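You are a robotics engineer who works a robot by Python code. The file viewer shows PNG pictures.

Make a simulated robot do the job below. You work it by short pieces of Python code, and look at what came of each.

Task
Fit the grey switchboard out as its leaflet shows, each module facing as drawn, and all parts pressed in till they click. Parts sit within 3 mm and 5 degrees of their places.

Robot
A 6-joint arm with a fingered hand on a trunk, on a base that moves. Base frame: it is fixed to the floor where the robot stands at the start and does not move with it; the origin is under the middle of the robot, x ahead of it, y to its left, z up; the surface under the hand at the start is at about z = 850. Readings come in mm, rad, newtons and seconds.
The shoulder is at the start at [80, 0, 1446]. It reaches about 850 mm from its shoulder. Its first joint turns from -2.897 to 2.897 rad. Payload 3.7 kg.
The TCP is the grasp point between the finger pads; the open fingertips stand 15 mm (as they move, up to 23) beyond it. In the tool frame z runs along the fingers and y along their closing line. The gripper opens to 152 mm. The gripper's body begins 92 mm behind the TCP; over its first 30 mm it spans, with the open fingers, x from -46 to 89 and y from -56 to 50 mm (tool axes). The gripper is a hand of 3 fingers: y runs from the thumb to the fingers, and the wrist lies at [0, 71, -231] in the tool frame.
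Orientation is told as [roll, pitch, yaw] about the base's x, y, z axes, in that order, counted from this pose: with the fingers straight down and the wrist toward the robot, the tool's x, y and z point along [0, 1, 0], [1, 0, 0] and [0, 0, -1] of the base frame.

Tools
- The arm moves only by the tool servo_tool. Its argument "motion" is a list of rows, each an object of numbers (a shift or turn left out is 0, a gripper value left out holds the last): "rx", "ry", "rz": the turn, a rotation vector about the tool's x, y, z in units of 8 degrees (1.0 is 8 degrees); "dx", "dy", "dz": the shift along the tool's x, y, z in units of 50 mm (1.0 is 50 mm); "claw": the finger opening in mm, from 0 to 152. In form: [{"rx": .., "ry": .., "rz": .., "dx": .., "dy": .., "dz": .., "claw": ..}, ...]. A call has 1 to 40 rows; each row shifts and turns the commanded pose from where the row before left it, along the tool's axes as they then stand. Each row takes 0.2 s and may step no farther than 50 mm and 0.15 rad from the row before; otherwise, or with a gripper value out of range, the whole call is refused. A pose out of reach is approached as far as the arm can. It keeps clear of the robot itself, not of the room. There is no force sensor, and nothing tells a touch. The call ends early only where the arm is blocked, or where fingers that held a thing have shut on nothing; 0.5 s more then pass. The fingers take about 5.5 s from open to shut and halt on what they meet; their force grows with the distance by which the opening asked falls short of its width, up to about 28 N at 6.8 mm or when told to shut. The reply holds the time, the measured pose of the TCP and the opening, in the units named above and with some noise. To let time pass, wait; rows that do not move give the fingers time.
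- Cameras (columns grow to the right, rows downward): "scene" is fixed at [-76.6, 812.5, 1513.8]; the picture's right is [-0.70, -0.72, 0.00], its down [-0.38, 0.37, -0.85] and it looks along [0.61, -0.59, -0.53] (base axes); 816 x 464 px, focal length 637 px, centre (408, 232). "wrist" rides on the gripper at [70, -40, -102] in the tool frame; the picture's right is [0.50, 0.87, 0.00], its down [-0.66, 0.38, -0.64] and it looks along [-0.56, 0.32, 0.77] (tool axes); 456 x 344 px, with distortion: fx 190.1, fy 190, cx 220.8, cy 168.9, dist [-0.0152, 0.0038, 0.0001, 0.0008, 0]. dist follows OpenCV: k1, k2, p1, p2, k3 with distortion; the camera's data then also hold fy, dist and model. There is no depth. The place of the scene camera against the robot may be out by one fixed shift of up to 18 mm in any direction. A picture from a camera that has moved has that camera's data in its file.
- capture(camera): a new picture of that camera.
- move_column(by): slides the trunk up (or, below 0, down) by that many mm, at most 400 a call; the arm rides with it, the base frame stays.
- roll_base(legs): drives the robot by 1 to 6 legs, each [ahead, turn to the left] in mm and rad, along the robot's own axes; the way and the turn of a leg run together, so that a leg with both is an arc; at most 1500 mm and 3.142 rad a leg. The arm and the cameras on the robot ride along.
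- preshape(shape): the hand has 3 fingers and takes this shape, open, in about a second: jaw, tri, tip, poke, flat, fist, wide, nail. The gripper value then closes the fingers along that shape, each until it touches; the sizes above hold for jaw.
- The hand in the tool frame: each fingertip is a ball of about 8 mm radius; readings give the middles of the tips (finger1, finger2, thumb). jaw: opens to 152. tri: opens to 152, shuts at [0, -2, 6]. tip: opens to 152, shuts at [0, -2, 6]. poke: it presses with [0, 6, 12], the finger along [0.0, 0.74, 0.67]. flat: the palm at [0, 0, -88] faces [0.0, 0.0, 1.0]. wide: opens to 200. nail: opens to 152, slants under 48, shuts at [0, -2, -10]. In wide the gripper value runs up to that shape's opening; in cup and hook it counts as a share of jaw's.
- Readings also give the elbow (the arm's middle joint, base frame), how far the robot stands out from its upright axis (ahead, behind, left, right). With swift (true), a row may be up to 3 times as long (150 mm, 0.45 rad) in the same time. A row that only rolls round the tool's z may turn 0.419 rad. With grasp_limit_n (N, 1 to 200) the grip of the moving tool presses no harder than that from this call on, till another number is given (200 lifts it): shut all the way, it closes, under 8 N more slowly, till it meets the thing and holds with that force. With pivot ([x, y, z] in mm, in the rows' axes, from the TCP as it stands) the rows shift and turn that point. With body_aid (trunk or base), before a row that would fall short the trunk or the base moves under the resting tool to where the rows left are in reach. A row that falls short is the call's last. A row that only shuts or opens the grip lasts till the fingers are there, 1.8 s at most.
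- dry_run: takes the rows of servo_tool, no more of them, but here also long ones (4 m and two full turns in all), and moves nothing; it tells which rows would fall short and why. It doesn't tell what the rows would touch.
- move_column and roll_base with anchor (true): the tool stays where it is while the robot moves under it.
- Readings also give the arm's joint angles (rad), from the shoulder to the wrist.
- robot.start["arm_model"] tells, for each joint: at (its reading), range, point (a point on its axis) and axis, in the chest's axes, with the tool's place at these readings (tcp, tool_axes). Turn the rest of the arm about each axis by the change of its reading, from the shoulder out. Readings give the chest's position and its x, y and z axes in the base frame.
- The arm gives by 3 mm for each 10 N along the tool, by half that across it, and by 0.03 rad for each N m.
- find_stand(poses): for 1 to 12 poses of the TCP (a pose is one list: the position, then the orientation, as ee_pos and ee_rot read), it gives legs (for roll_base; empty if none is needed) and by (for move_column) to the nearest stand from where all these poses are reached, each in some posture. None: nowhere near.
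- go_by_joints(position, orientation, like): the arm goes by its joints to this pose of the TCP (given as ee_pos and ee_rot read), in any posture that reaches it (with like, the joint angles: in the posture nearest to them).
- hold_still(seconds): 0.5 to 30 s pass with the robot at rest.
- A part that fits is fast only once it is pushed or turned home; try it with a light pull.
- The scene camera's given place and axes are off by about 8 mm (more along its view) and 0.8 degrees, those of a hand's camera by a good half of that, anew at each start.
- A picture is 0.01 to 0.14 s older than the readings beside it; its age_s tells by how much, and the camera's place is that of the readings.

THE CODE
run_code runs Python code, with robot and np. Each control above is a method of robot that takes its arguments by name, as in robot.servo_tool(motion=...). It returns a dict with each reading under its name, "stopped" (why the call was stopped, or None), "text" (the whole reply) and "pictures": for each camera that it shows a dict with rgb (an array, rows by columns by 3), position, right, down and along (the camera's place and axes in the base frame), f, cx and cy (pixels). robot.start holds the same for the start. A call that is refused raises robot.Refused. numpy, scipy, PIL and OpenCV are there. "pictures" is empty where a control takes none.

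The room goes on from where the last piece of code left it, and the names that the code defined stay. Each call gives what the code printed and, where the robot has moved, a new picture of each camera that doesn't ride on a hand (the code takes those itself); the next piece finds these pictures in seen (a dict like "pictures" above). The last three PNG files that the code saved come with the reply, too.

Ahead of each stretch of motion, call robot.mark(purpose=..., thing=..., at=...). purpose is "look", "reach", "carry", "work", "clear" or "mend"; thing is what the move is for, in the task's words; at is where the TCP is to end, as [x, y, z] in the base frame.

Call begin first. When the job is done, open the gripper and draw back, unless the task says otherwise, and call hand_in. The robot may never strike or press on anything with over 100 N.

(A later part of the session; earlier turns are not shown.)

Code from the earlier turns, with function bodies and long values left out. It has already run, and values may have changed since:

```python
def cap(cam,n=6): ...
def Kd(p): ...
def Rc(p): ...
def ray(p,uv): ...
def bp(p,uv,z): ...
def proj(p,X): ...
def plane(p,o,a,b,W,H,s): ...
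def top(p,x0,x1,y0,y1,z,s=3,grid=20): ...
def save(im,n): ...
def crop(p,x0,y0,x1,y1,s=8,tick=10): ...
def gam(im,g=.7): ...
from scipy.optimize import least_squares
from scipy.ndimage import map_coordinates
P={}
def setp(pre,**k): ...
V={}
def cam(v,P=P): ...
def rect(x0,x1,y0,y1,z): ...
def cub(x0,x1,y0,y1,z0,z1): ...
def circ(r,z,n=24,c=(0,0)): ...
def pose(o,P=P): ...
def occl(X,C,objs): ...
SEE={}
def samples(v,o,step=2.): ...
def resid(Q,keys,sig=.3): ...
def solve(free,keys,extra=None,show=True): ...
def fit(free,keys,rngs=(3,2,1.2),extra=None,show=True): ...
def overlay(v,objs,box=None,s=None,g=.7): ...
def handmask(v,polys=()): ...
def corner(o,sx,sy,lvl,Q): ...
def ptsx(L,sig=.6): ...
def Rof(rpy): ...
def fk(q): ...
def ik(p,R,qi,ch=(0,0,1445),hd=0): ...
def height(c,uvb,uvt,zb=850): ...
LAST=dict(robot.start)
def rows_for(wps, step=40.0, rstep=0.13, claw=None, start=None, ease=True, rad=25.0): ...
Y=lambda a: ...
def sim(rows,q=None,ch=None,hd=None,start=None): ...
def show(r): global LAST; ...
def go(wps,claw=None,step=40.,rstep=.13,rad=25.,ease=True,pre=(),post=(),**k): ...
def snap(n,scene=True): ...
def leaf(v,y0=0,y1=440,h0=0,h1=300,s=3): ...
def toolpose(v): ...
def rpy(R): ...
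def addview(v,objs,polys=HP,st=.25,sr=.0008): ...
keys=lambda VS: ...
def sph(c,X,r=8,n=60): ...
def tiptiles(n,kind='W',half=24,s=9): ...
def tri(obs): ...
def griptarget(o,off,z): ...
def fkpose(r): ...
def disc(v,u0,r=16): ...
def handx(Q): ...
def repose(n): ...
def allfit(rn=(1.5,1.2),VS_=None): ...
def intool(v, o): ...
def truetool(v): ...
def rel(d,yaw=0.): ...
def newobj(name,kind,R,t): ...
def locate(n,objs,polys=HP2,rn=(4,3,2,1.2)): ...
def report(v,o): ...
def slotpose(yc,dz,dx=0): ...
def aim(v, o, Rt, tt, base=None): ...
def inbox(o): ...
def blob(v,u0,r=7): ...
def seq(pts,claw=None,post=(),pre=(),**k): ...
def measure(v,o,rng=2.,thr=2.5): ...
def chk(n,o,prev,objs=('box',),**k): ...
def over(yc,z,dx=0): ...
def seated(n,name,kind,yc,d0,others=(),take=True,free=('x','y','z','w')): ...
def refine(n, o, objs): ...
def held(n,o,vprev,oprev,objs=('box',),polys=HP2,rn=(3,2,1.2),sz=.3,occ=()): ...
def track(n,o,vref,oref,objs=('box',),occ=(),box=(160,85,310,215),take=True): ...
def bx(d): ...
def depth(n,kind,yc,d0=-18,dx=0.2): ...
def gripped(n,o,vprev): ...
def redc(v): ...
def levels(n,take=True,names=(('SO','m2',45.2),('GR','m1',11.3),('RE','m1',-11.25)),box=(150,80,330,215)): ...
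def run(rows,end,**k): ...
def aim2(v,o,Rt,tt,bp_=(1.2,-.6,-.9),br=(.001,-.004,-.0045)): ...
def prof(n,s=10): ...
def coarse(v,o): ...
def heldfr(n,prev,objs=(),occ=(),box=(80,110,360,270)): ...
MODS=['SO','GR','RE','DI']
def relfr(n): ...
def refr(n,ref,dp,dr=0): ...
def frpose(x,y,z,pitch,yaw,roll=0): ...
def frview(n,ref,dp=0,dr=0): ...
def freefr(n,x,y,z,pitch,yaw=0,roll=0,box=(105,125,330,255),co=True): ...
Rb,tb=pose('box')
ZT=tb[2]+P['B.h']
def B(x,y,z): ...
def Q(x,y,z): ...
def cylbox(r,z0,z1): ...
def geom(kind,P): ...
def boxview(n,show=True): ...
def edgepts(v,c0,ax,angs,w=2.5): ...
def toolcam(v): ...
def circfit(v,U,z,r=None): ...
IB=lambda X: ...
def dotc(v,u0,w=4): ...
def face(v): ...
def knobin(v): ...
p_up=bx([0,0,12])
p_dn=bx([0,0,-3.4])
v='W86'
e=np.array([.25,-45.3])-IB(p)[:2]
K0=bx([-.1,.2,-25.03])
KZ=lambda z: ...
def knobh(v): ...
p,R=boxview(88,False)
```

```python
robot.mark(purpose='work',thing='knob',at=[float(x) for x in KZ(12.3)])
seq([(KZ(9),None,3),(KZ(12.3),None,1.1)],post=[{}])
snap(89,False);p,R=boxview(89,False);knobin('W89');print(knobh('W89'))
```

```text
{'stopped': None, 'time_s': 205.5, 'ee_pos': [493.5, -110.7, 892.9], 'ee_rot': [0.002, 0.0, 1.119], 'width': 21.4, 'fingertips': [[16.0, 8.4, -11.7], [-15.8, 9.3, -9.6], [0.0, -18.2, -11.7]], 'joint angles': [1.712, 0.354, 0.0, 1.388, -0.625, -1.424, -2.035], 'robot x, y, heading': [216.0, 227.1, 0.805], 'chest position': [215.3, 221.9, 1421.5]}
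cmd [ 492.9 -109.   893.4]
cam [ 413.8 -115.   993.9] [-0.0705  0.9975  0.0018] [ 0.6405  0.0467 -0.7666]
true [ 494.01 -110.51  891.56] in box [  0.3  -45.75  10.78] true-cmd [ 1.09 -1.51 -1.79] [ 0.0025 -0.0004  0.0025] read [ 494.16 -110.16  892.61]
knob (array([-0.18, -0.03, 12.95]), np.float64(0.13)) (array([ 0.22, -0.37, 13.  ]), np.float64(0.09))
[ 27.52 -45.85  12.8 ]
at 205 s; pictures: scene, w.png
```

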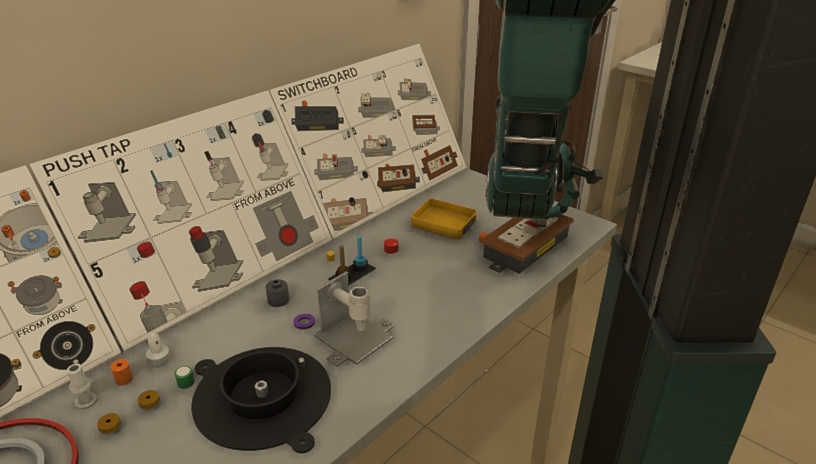

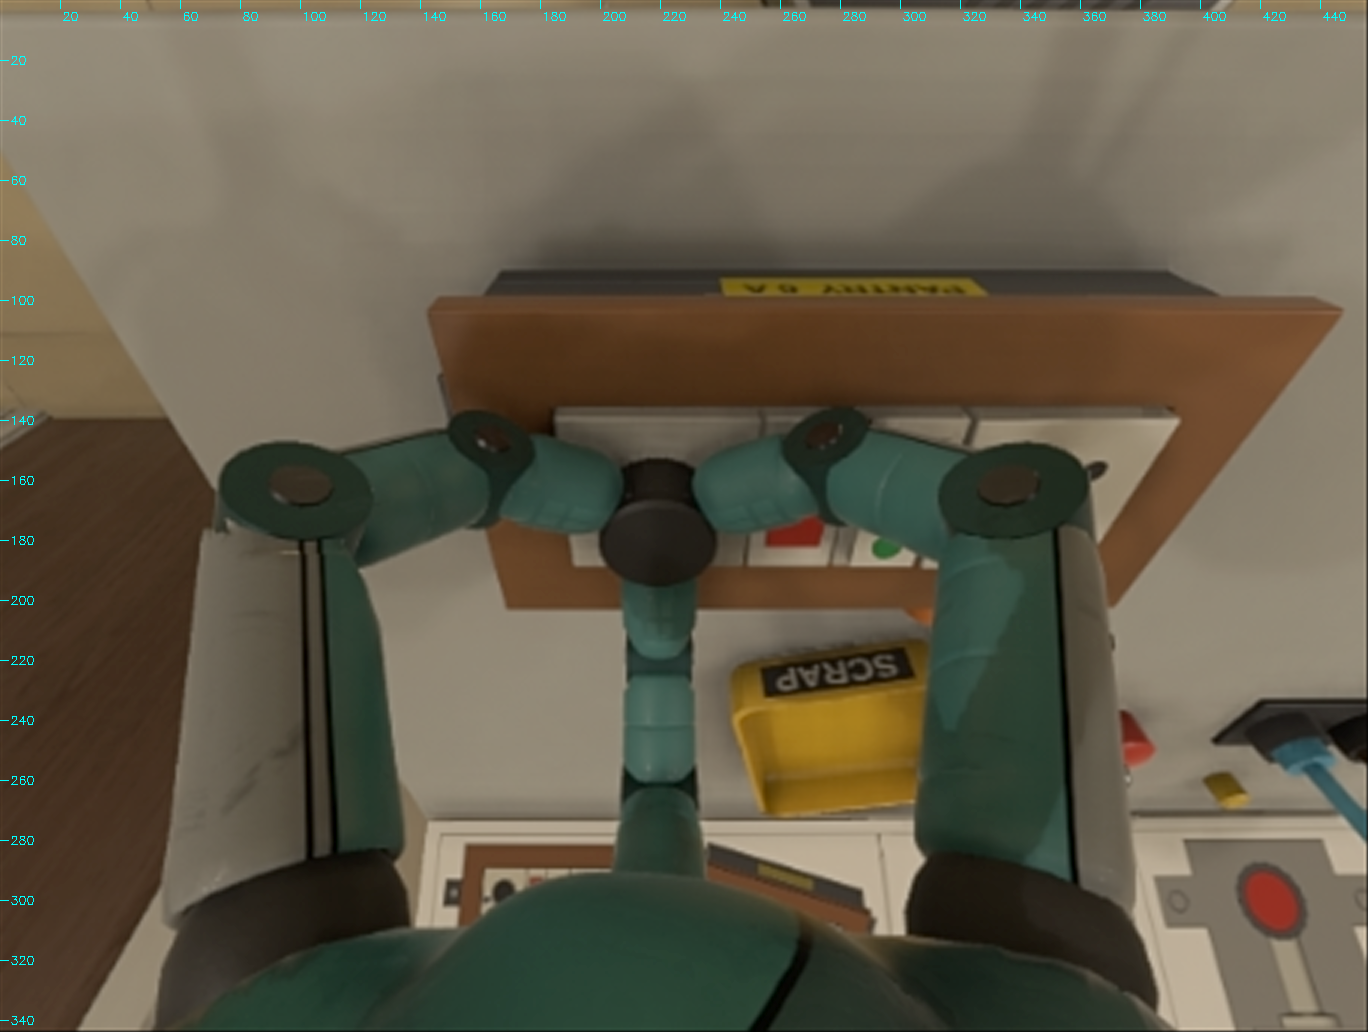

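```python
pf=B(-5,-10,105)
robot.mark(purpose='clear',thing='knob',at=[float(x) for x in pf])
seq([(KZ(9.3),None,3.1)],post=[{}])
r=robot.servo_tool(motion=[{'claw':38}]);show(r)
assert LAST['width']>32
rows,end=rows_for([(KZ(45),None),(pf,None)],step=22,rad=15)
for r_ in rows[3:]: r_['claw']=150.
print(sim(rows)[0])
run(rows,end,grasp_limit_n=200)
snap(90,True)
s=V['S90'];save(gam(crop(s,465,185,595,280,10,10),.8),'s.png')
```

```text
{'stopped': None, 'time_s': 206.4, 'ee_pos': [493.5, -109.9, 892.2], 'ee_rot': [0.001, 0.002, 1.119], 'width': 21.9, 'fingertips': [[16.0, 8.4, -11.7], [-16.2, 9.0, -10.6], [0.0, -18.2, -11.7]], 'joint angles': [1.712, 0.354, 0.0, 1.384, -0.627, -1.419, -2.03], 'robot x, y, heading': [216.0, 227.1, 0.805], 'chest position': [213.4, 223.1, 1421.1]}
cmd [ 492.9 -109.   890.4]
{'stopped': None, 'time_s': 207.9, 'ee_pos': [494.0, -110.1, 892.0], 'ee_rot': [0.001, 0.002, 1.119], 'width': 38.2, 'fingertips': [[18.8, 11.2, -11.9], [-22.5, 13.8, -9.3], [0.7, -28.5, -11.2]], 'joint angles': [1.71, 0.354, 0.0, 1.382, -0.627, -1.419, -2.028], 'robot x, y, heading': [216.0, 227.1, 0.805], 'chest position': [213.5, 222.9, 1421.1]}
[(0, 1.42, -1.45), (0, 1.49, -1.51), (0, 1.58, -1.58), (0, 1.67, -1.65), (0, 1.76, -1.72), (0, 1.8, -1.76)]
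{'stopped': None, 'time_s': 209.6, 'ee_pos': [485.7, -76.2, 986.1], 'ee_rot': [0.002, 0.002, 1.119], 'width': 115.1, 'fingertips': [[60.0, 35.7, 7.2], [-60.5, 34.6, 7.1], [-0.5, -69.3, 6.3]], 'joint angles': [1.674, 0.326, 0.0, 1.799, -0.644, -1.756, -2.231], 'robot x, y, heading': [216.0, 227.1, 0.805], 'chest position': [213.0, 223.1, 1421.1]}
cmd [485.9 -75.6 986.3] []
cam [ 405.62  -79.86 1089.42] [-6.970e-02  9.976e-01 -4.000e-04] [ 0.63976  0.04435 -0.76726]
at 210 s; pictures: scene, w.png, s.png
```

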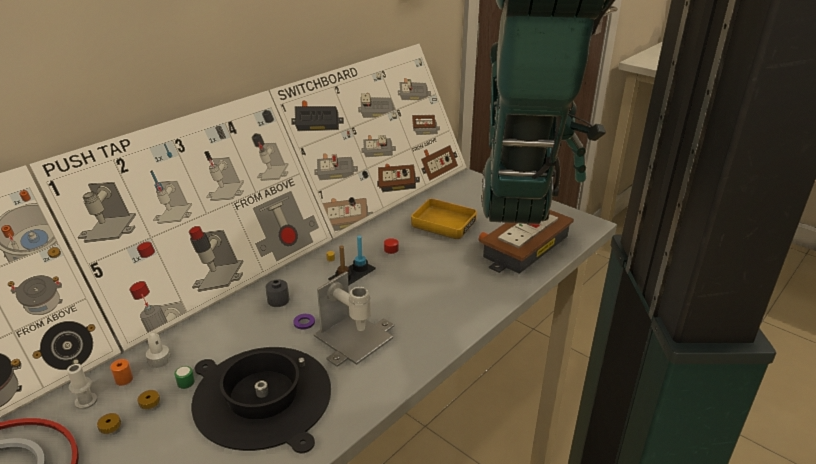

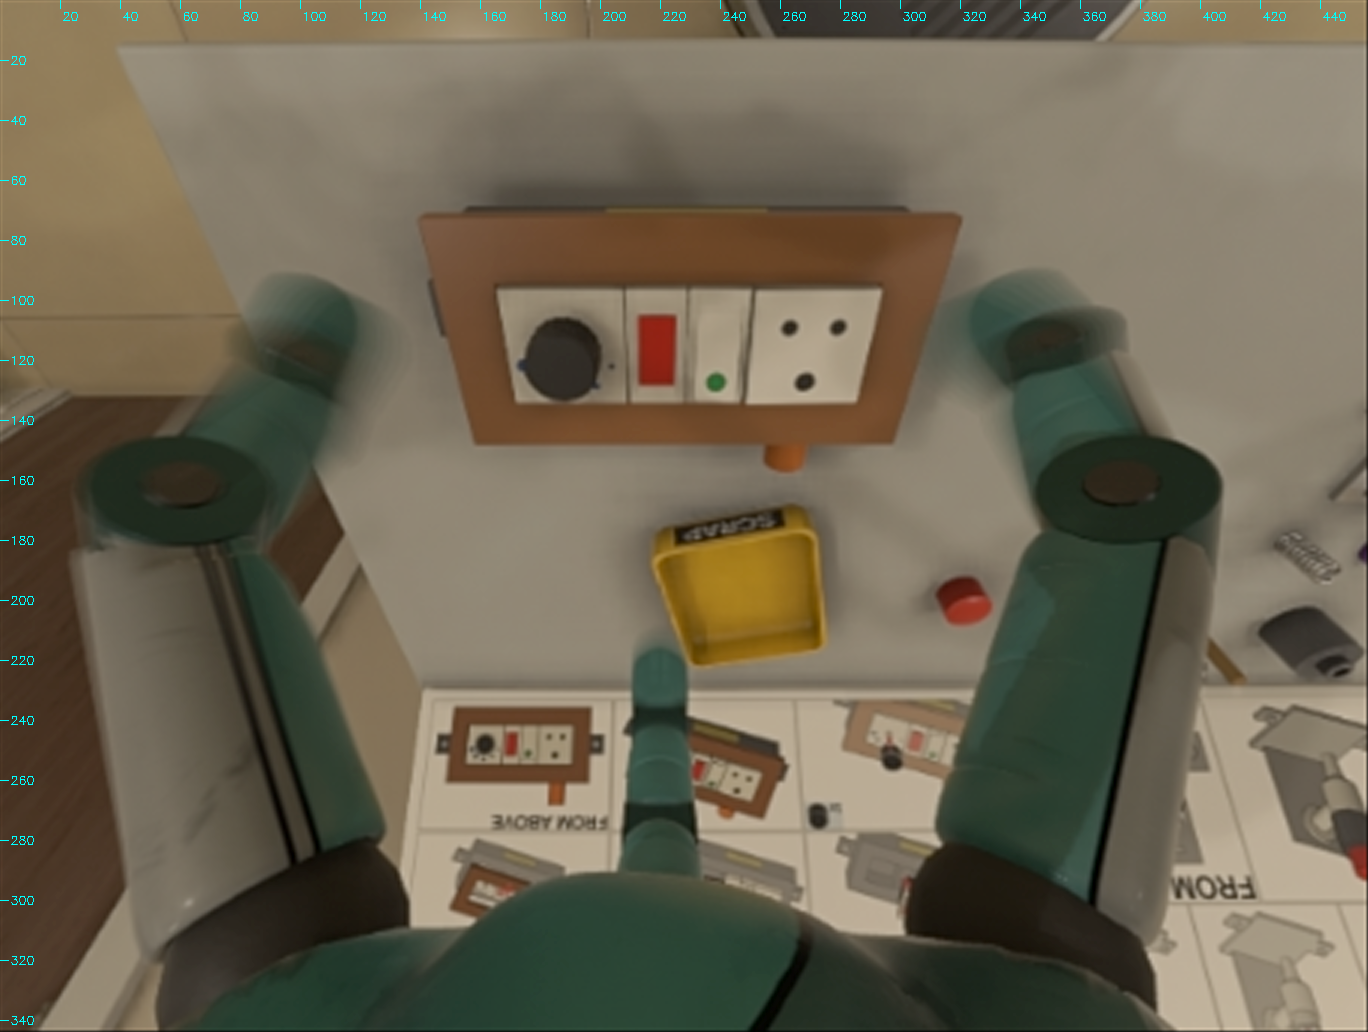

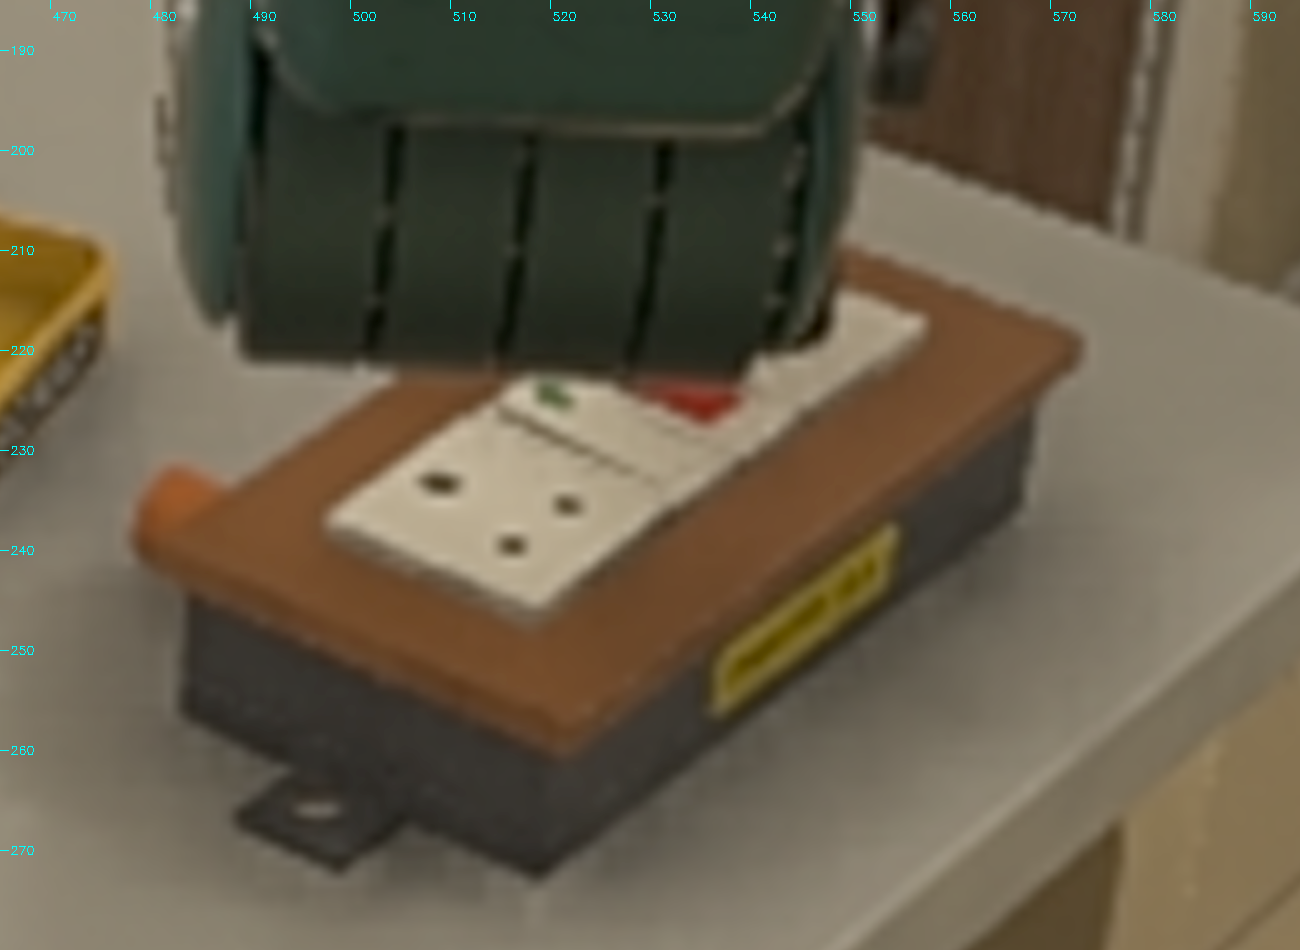

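```python
snap(91,True);v='W91';repose(91);addview(v,['box']+MODS+['fr70'],[],st=.8,sr=.001)
fit([v+'.'],[(v,b) for b in('box','fr70')],(2.5,1.5,1));print(face(v))
newobj('kn','knob',Rb,tb+Rb@np.array([.25+face(v)[0],-45.75,P['B.h']+27.35-14.5]));P['K.h']=14.5;P['K.r']=12.9;SEE[v].append('kn')
a=overlay(v,SEE[v],(135,62,325,162),7.3);b=gam(crop(V[v],160,88,300,140,9.9),.7)
W=min(a.shape[1],b.shape[1]);save(np.vstack([a[:,:W],b[:,:W]]),'a.png')
fit(['kn.y','kn.z'],[(v,'kn')],(1.5,1));inbox('kn')
c=cam(v);im=V[v]['rgb'].astype(float)
for nm,ys in dict(DI=(-66,-25),RE=(-20,-3),GR=(2,20),SO=(26,64)).items():
    o=[]
    for x0,sg in((-22.1,1),(22.4,-1)):
        s=np.arange(-2.5,2.51,.05);pr=0
        yy=np.linspace(*ys,12) if not(nm=='DI' and sg<0) else np.linspace(-32,-25,6)
        for y in yy:
            u=proj(c,tb+np.array([[x0+t,y,P['B.h']+11.6] for t in s])@Rb.T);pr=pr+map_coordinates(im[...,2],[u[:,1],u[:,0]],order=3)
        o.append(round(float(s[5:-5][((pr[10:]-pr[:-10])*sg).argmax()]),2))
    print(nm,o)
save(np.vstack([V['S0']['rgb'],V['S91']['rgb']]).astype(np.uint8),'s.png')
save(gam(crop(V[v],135,228,215,282,14),.9),'w.png')
```

```text
cam [ 405.8  -79.9 1089.4] [-0.0697  0.9976  0.    ] [ 0.6396  0.0446 -0.7674]
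W91.tx=-1.10(0.25) W91.ty=0.27(0.22) W91.tz=0.51(0.17) W91.rx=-0.0000(0.0009) W91.ry=-0.0004(0.0009) W91.rz=0.0001(0.0008)
{('W91', 'box'): (28, 0.13), ('W91', 'fr70'): (186, 0.11)}
[-0.45, 0.0]
kn.y=-110.56(0.19) kn.z=892.92(0.38)
{('W91', 'kn'): (26, 0.09)}
kn in box (bottom centre, z over top) [ -0.2  -45.77  12.14] [0. 0. 0.]
DI [-0.45, -0.75]
RE [-0.5, -0.65]
GR [-0.45, -0.65]
SO [-0.15, 0.05]
at 210 s; pictures: a.png, s.png, w.png
```

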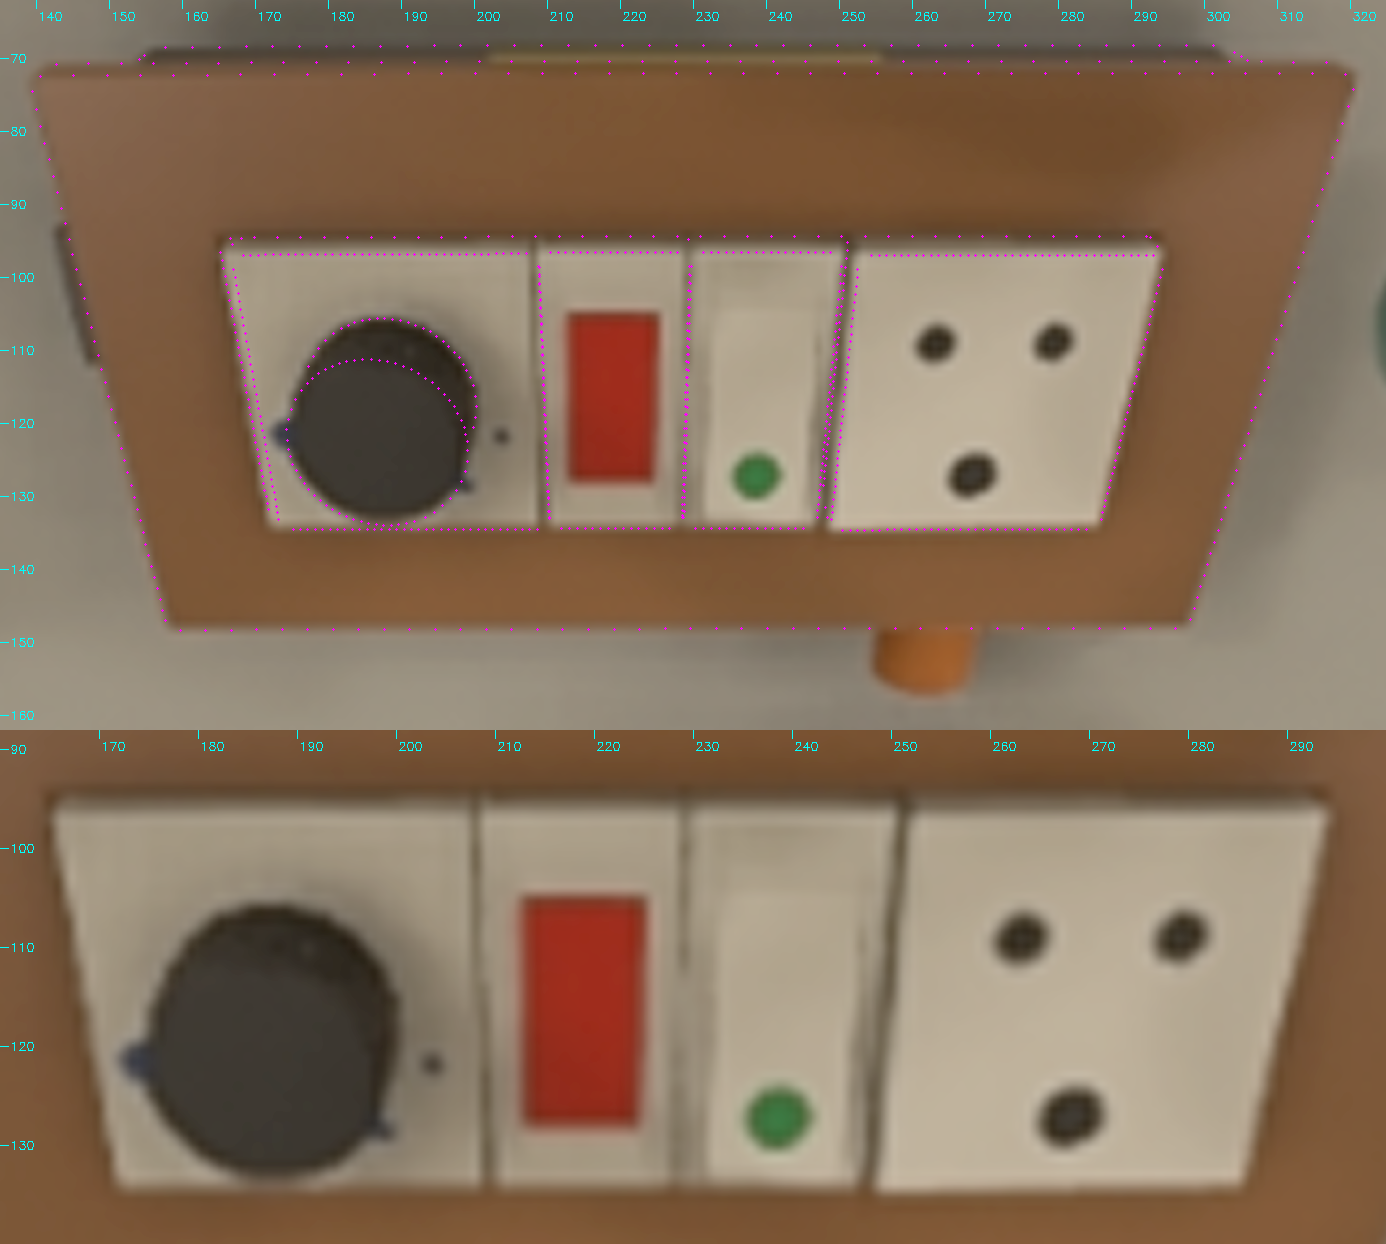

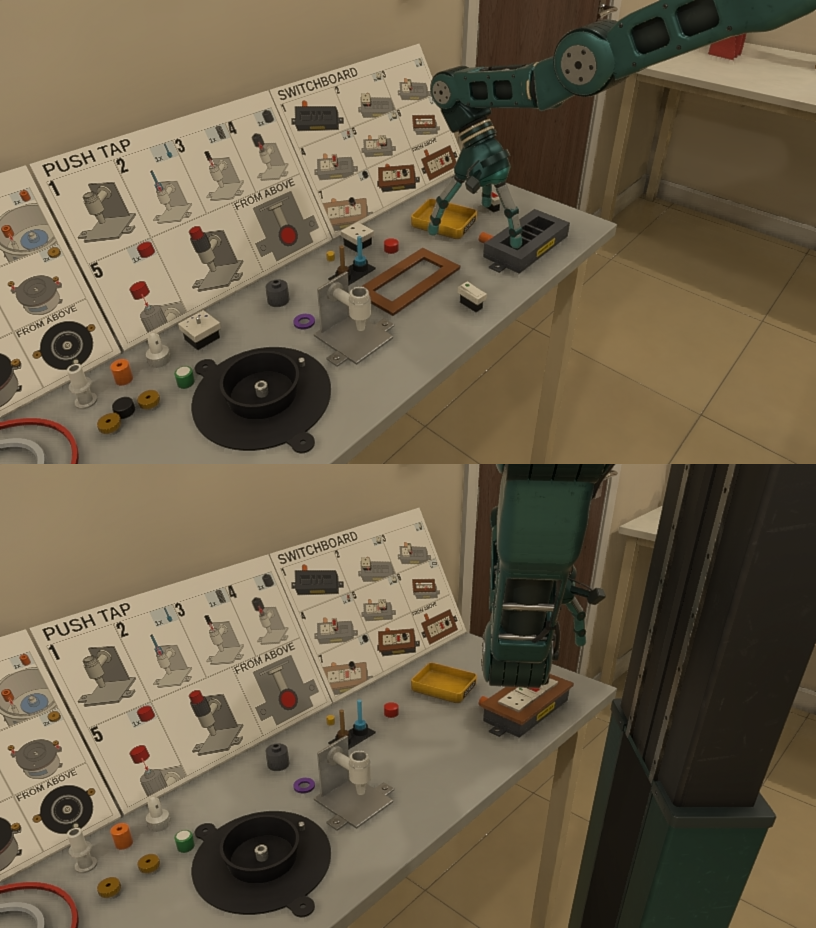

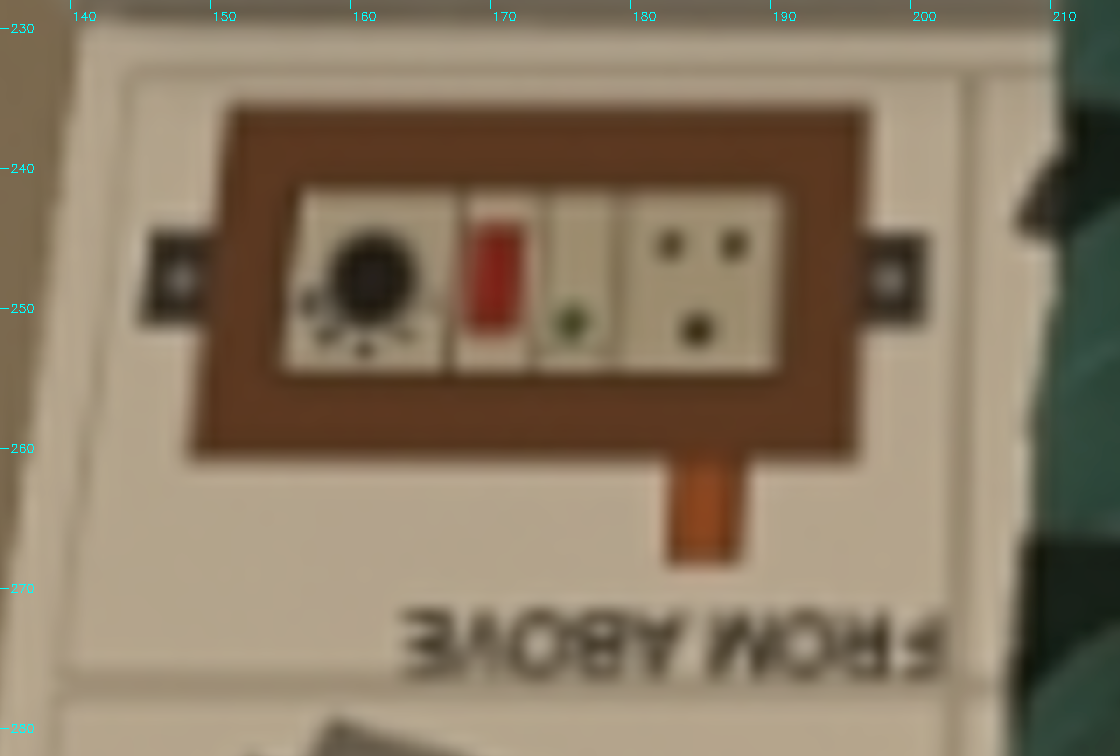

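Request:
hand_in()

```text
Handed in.
```

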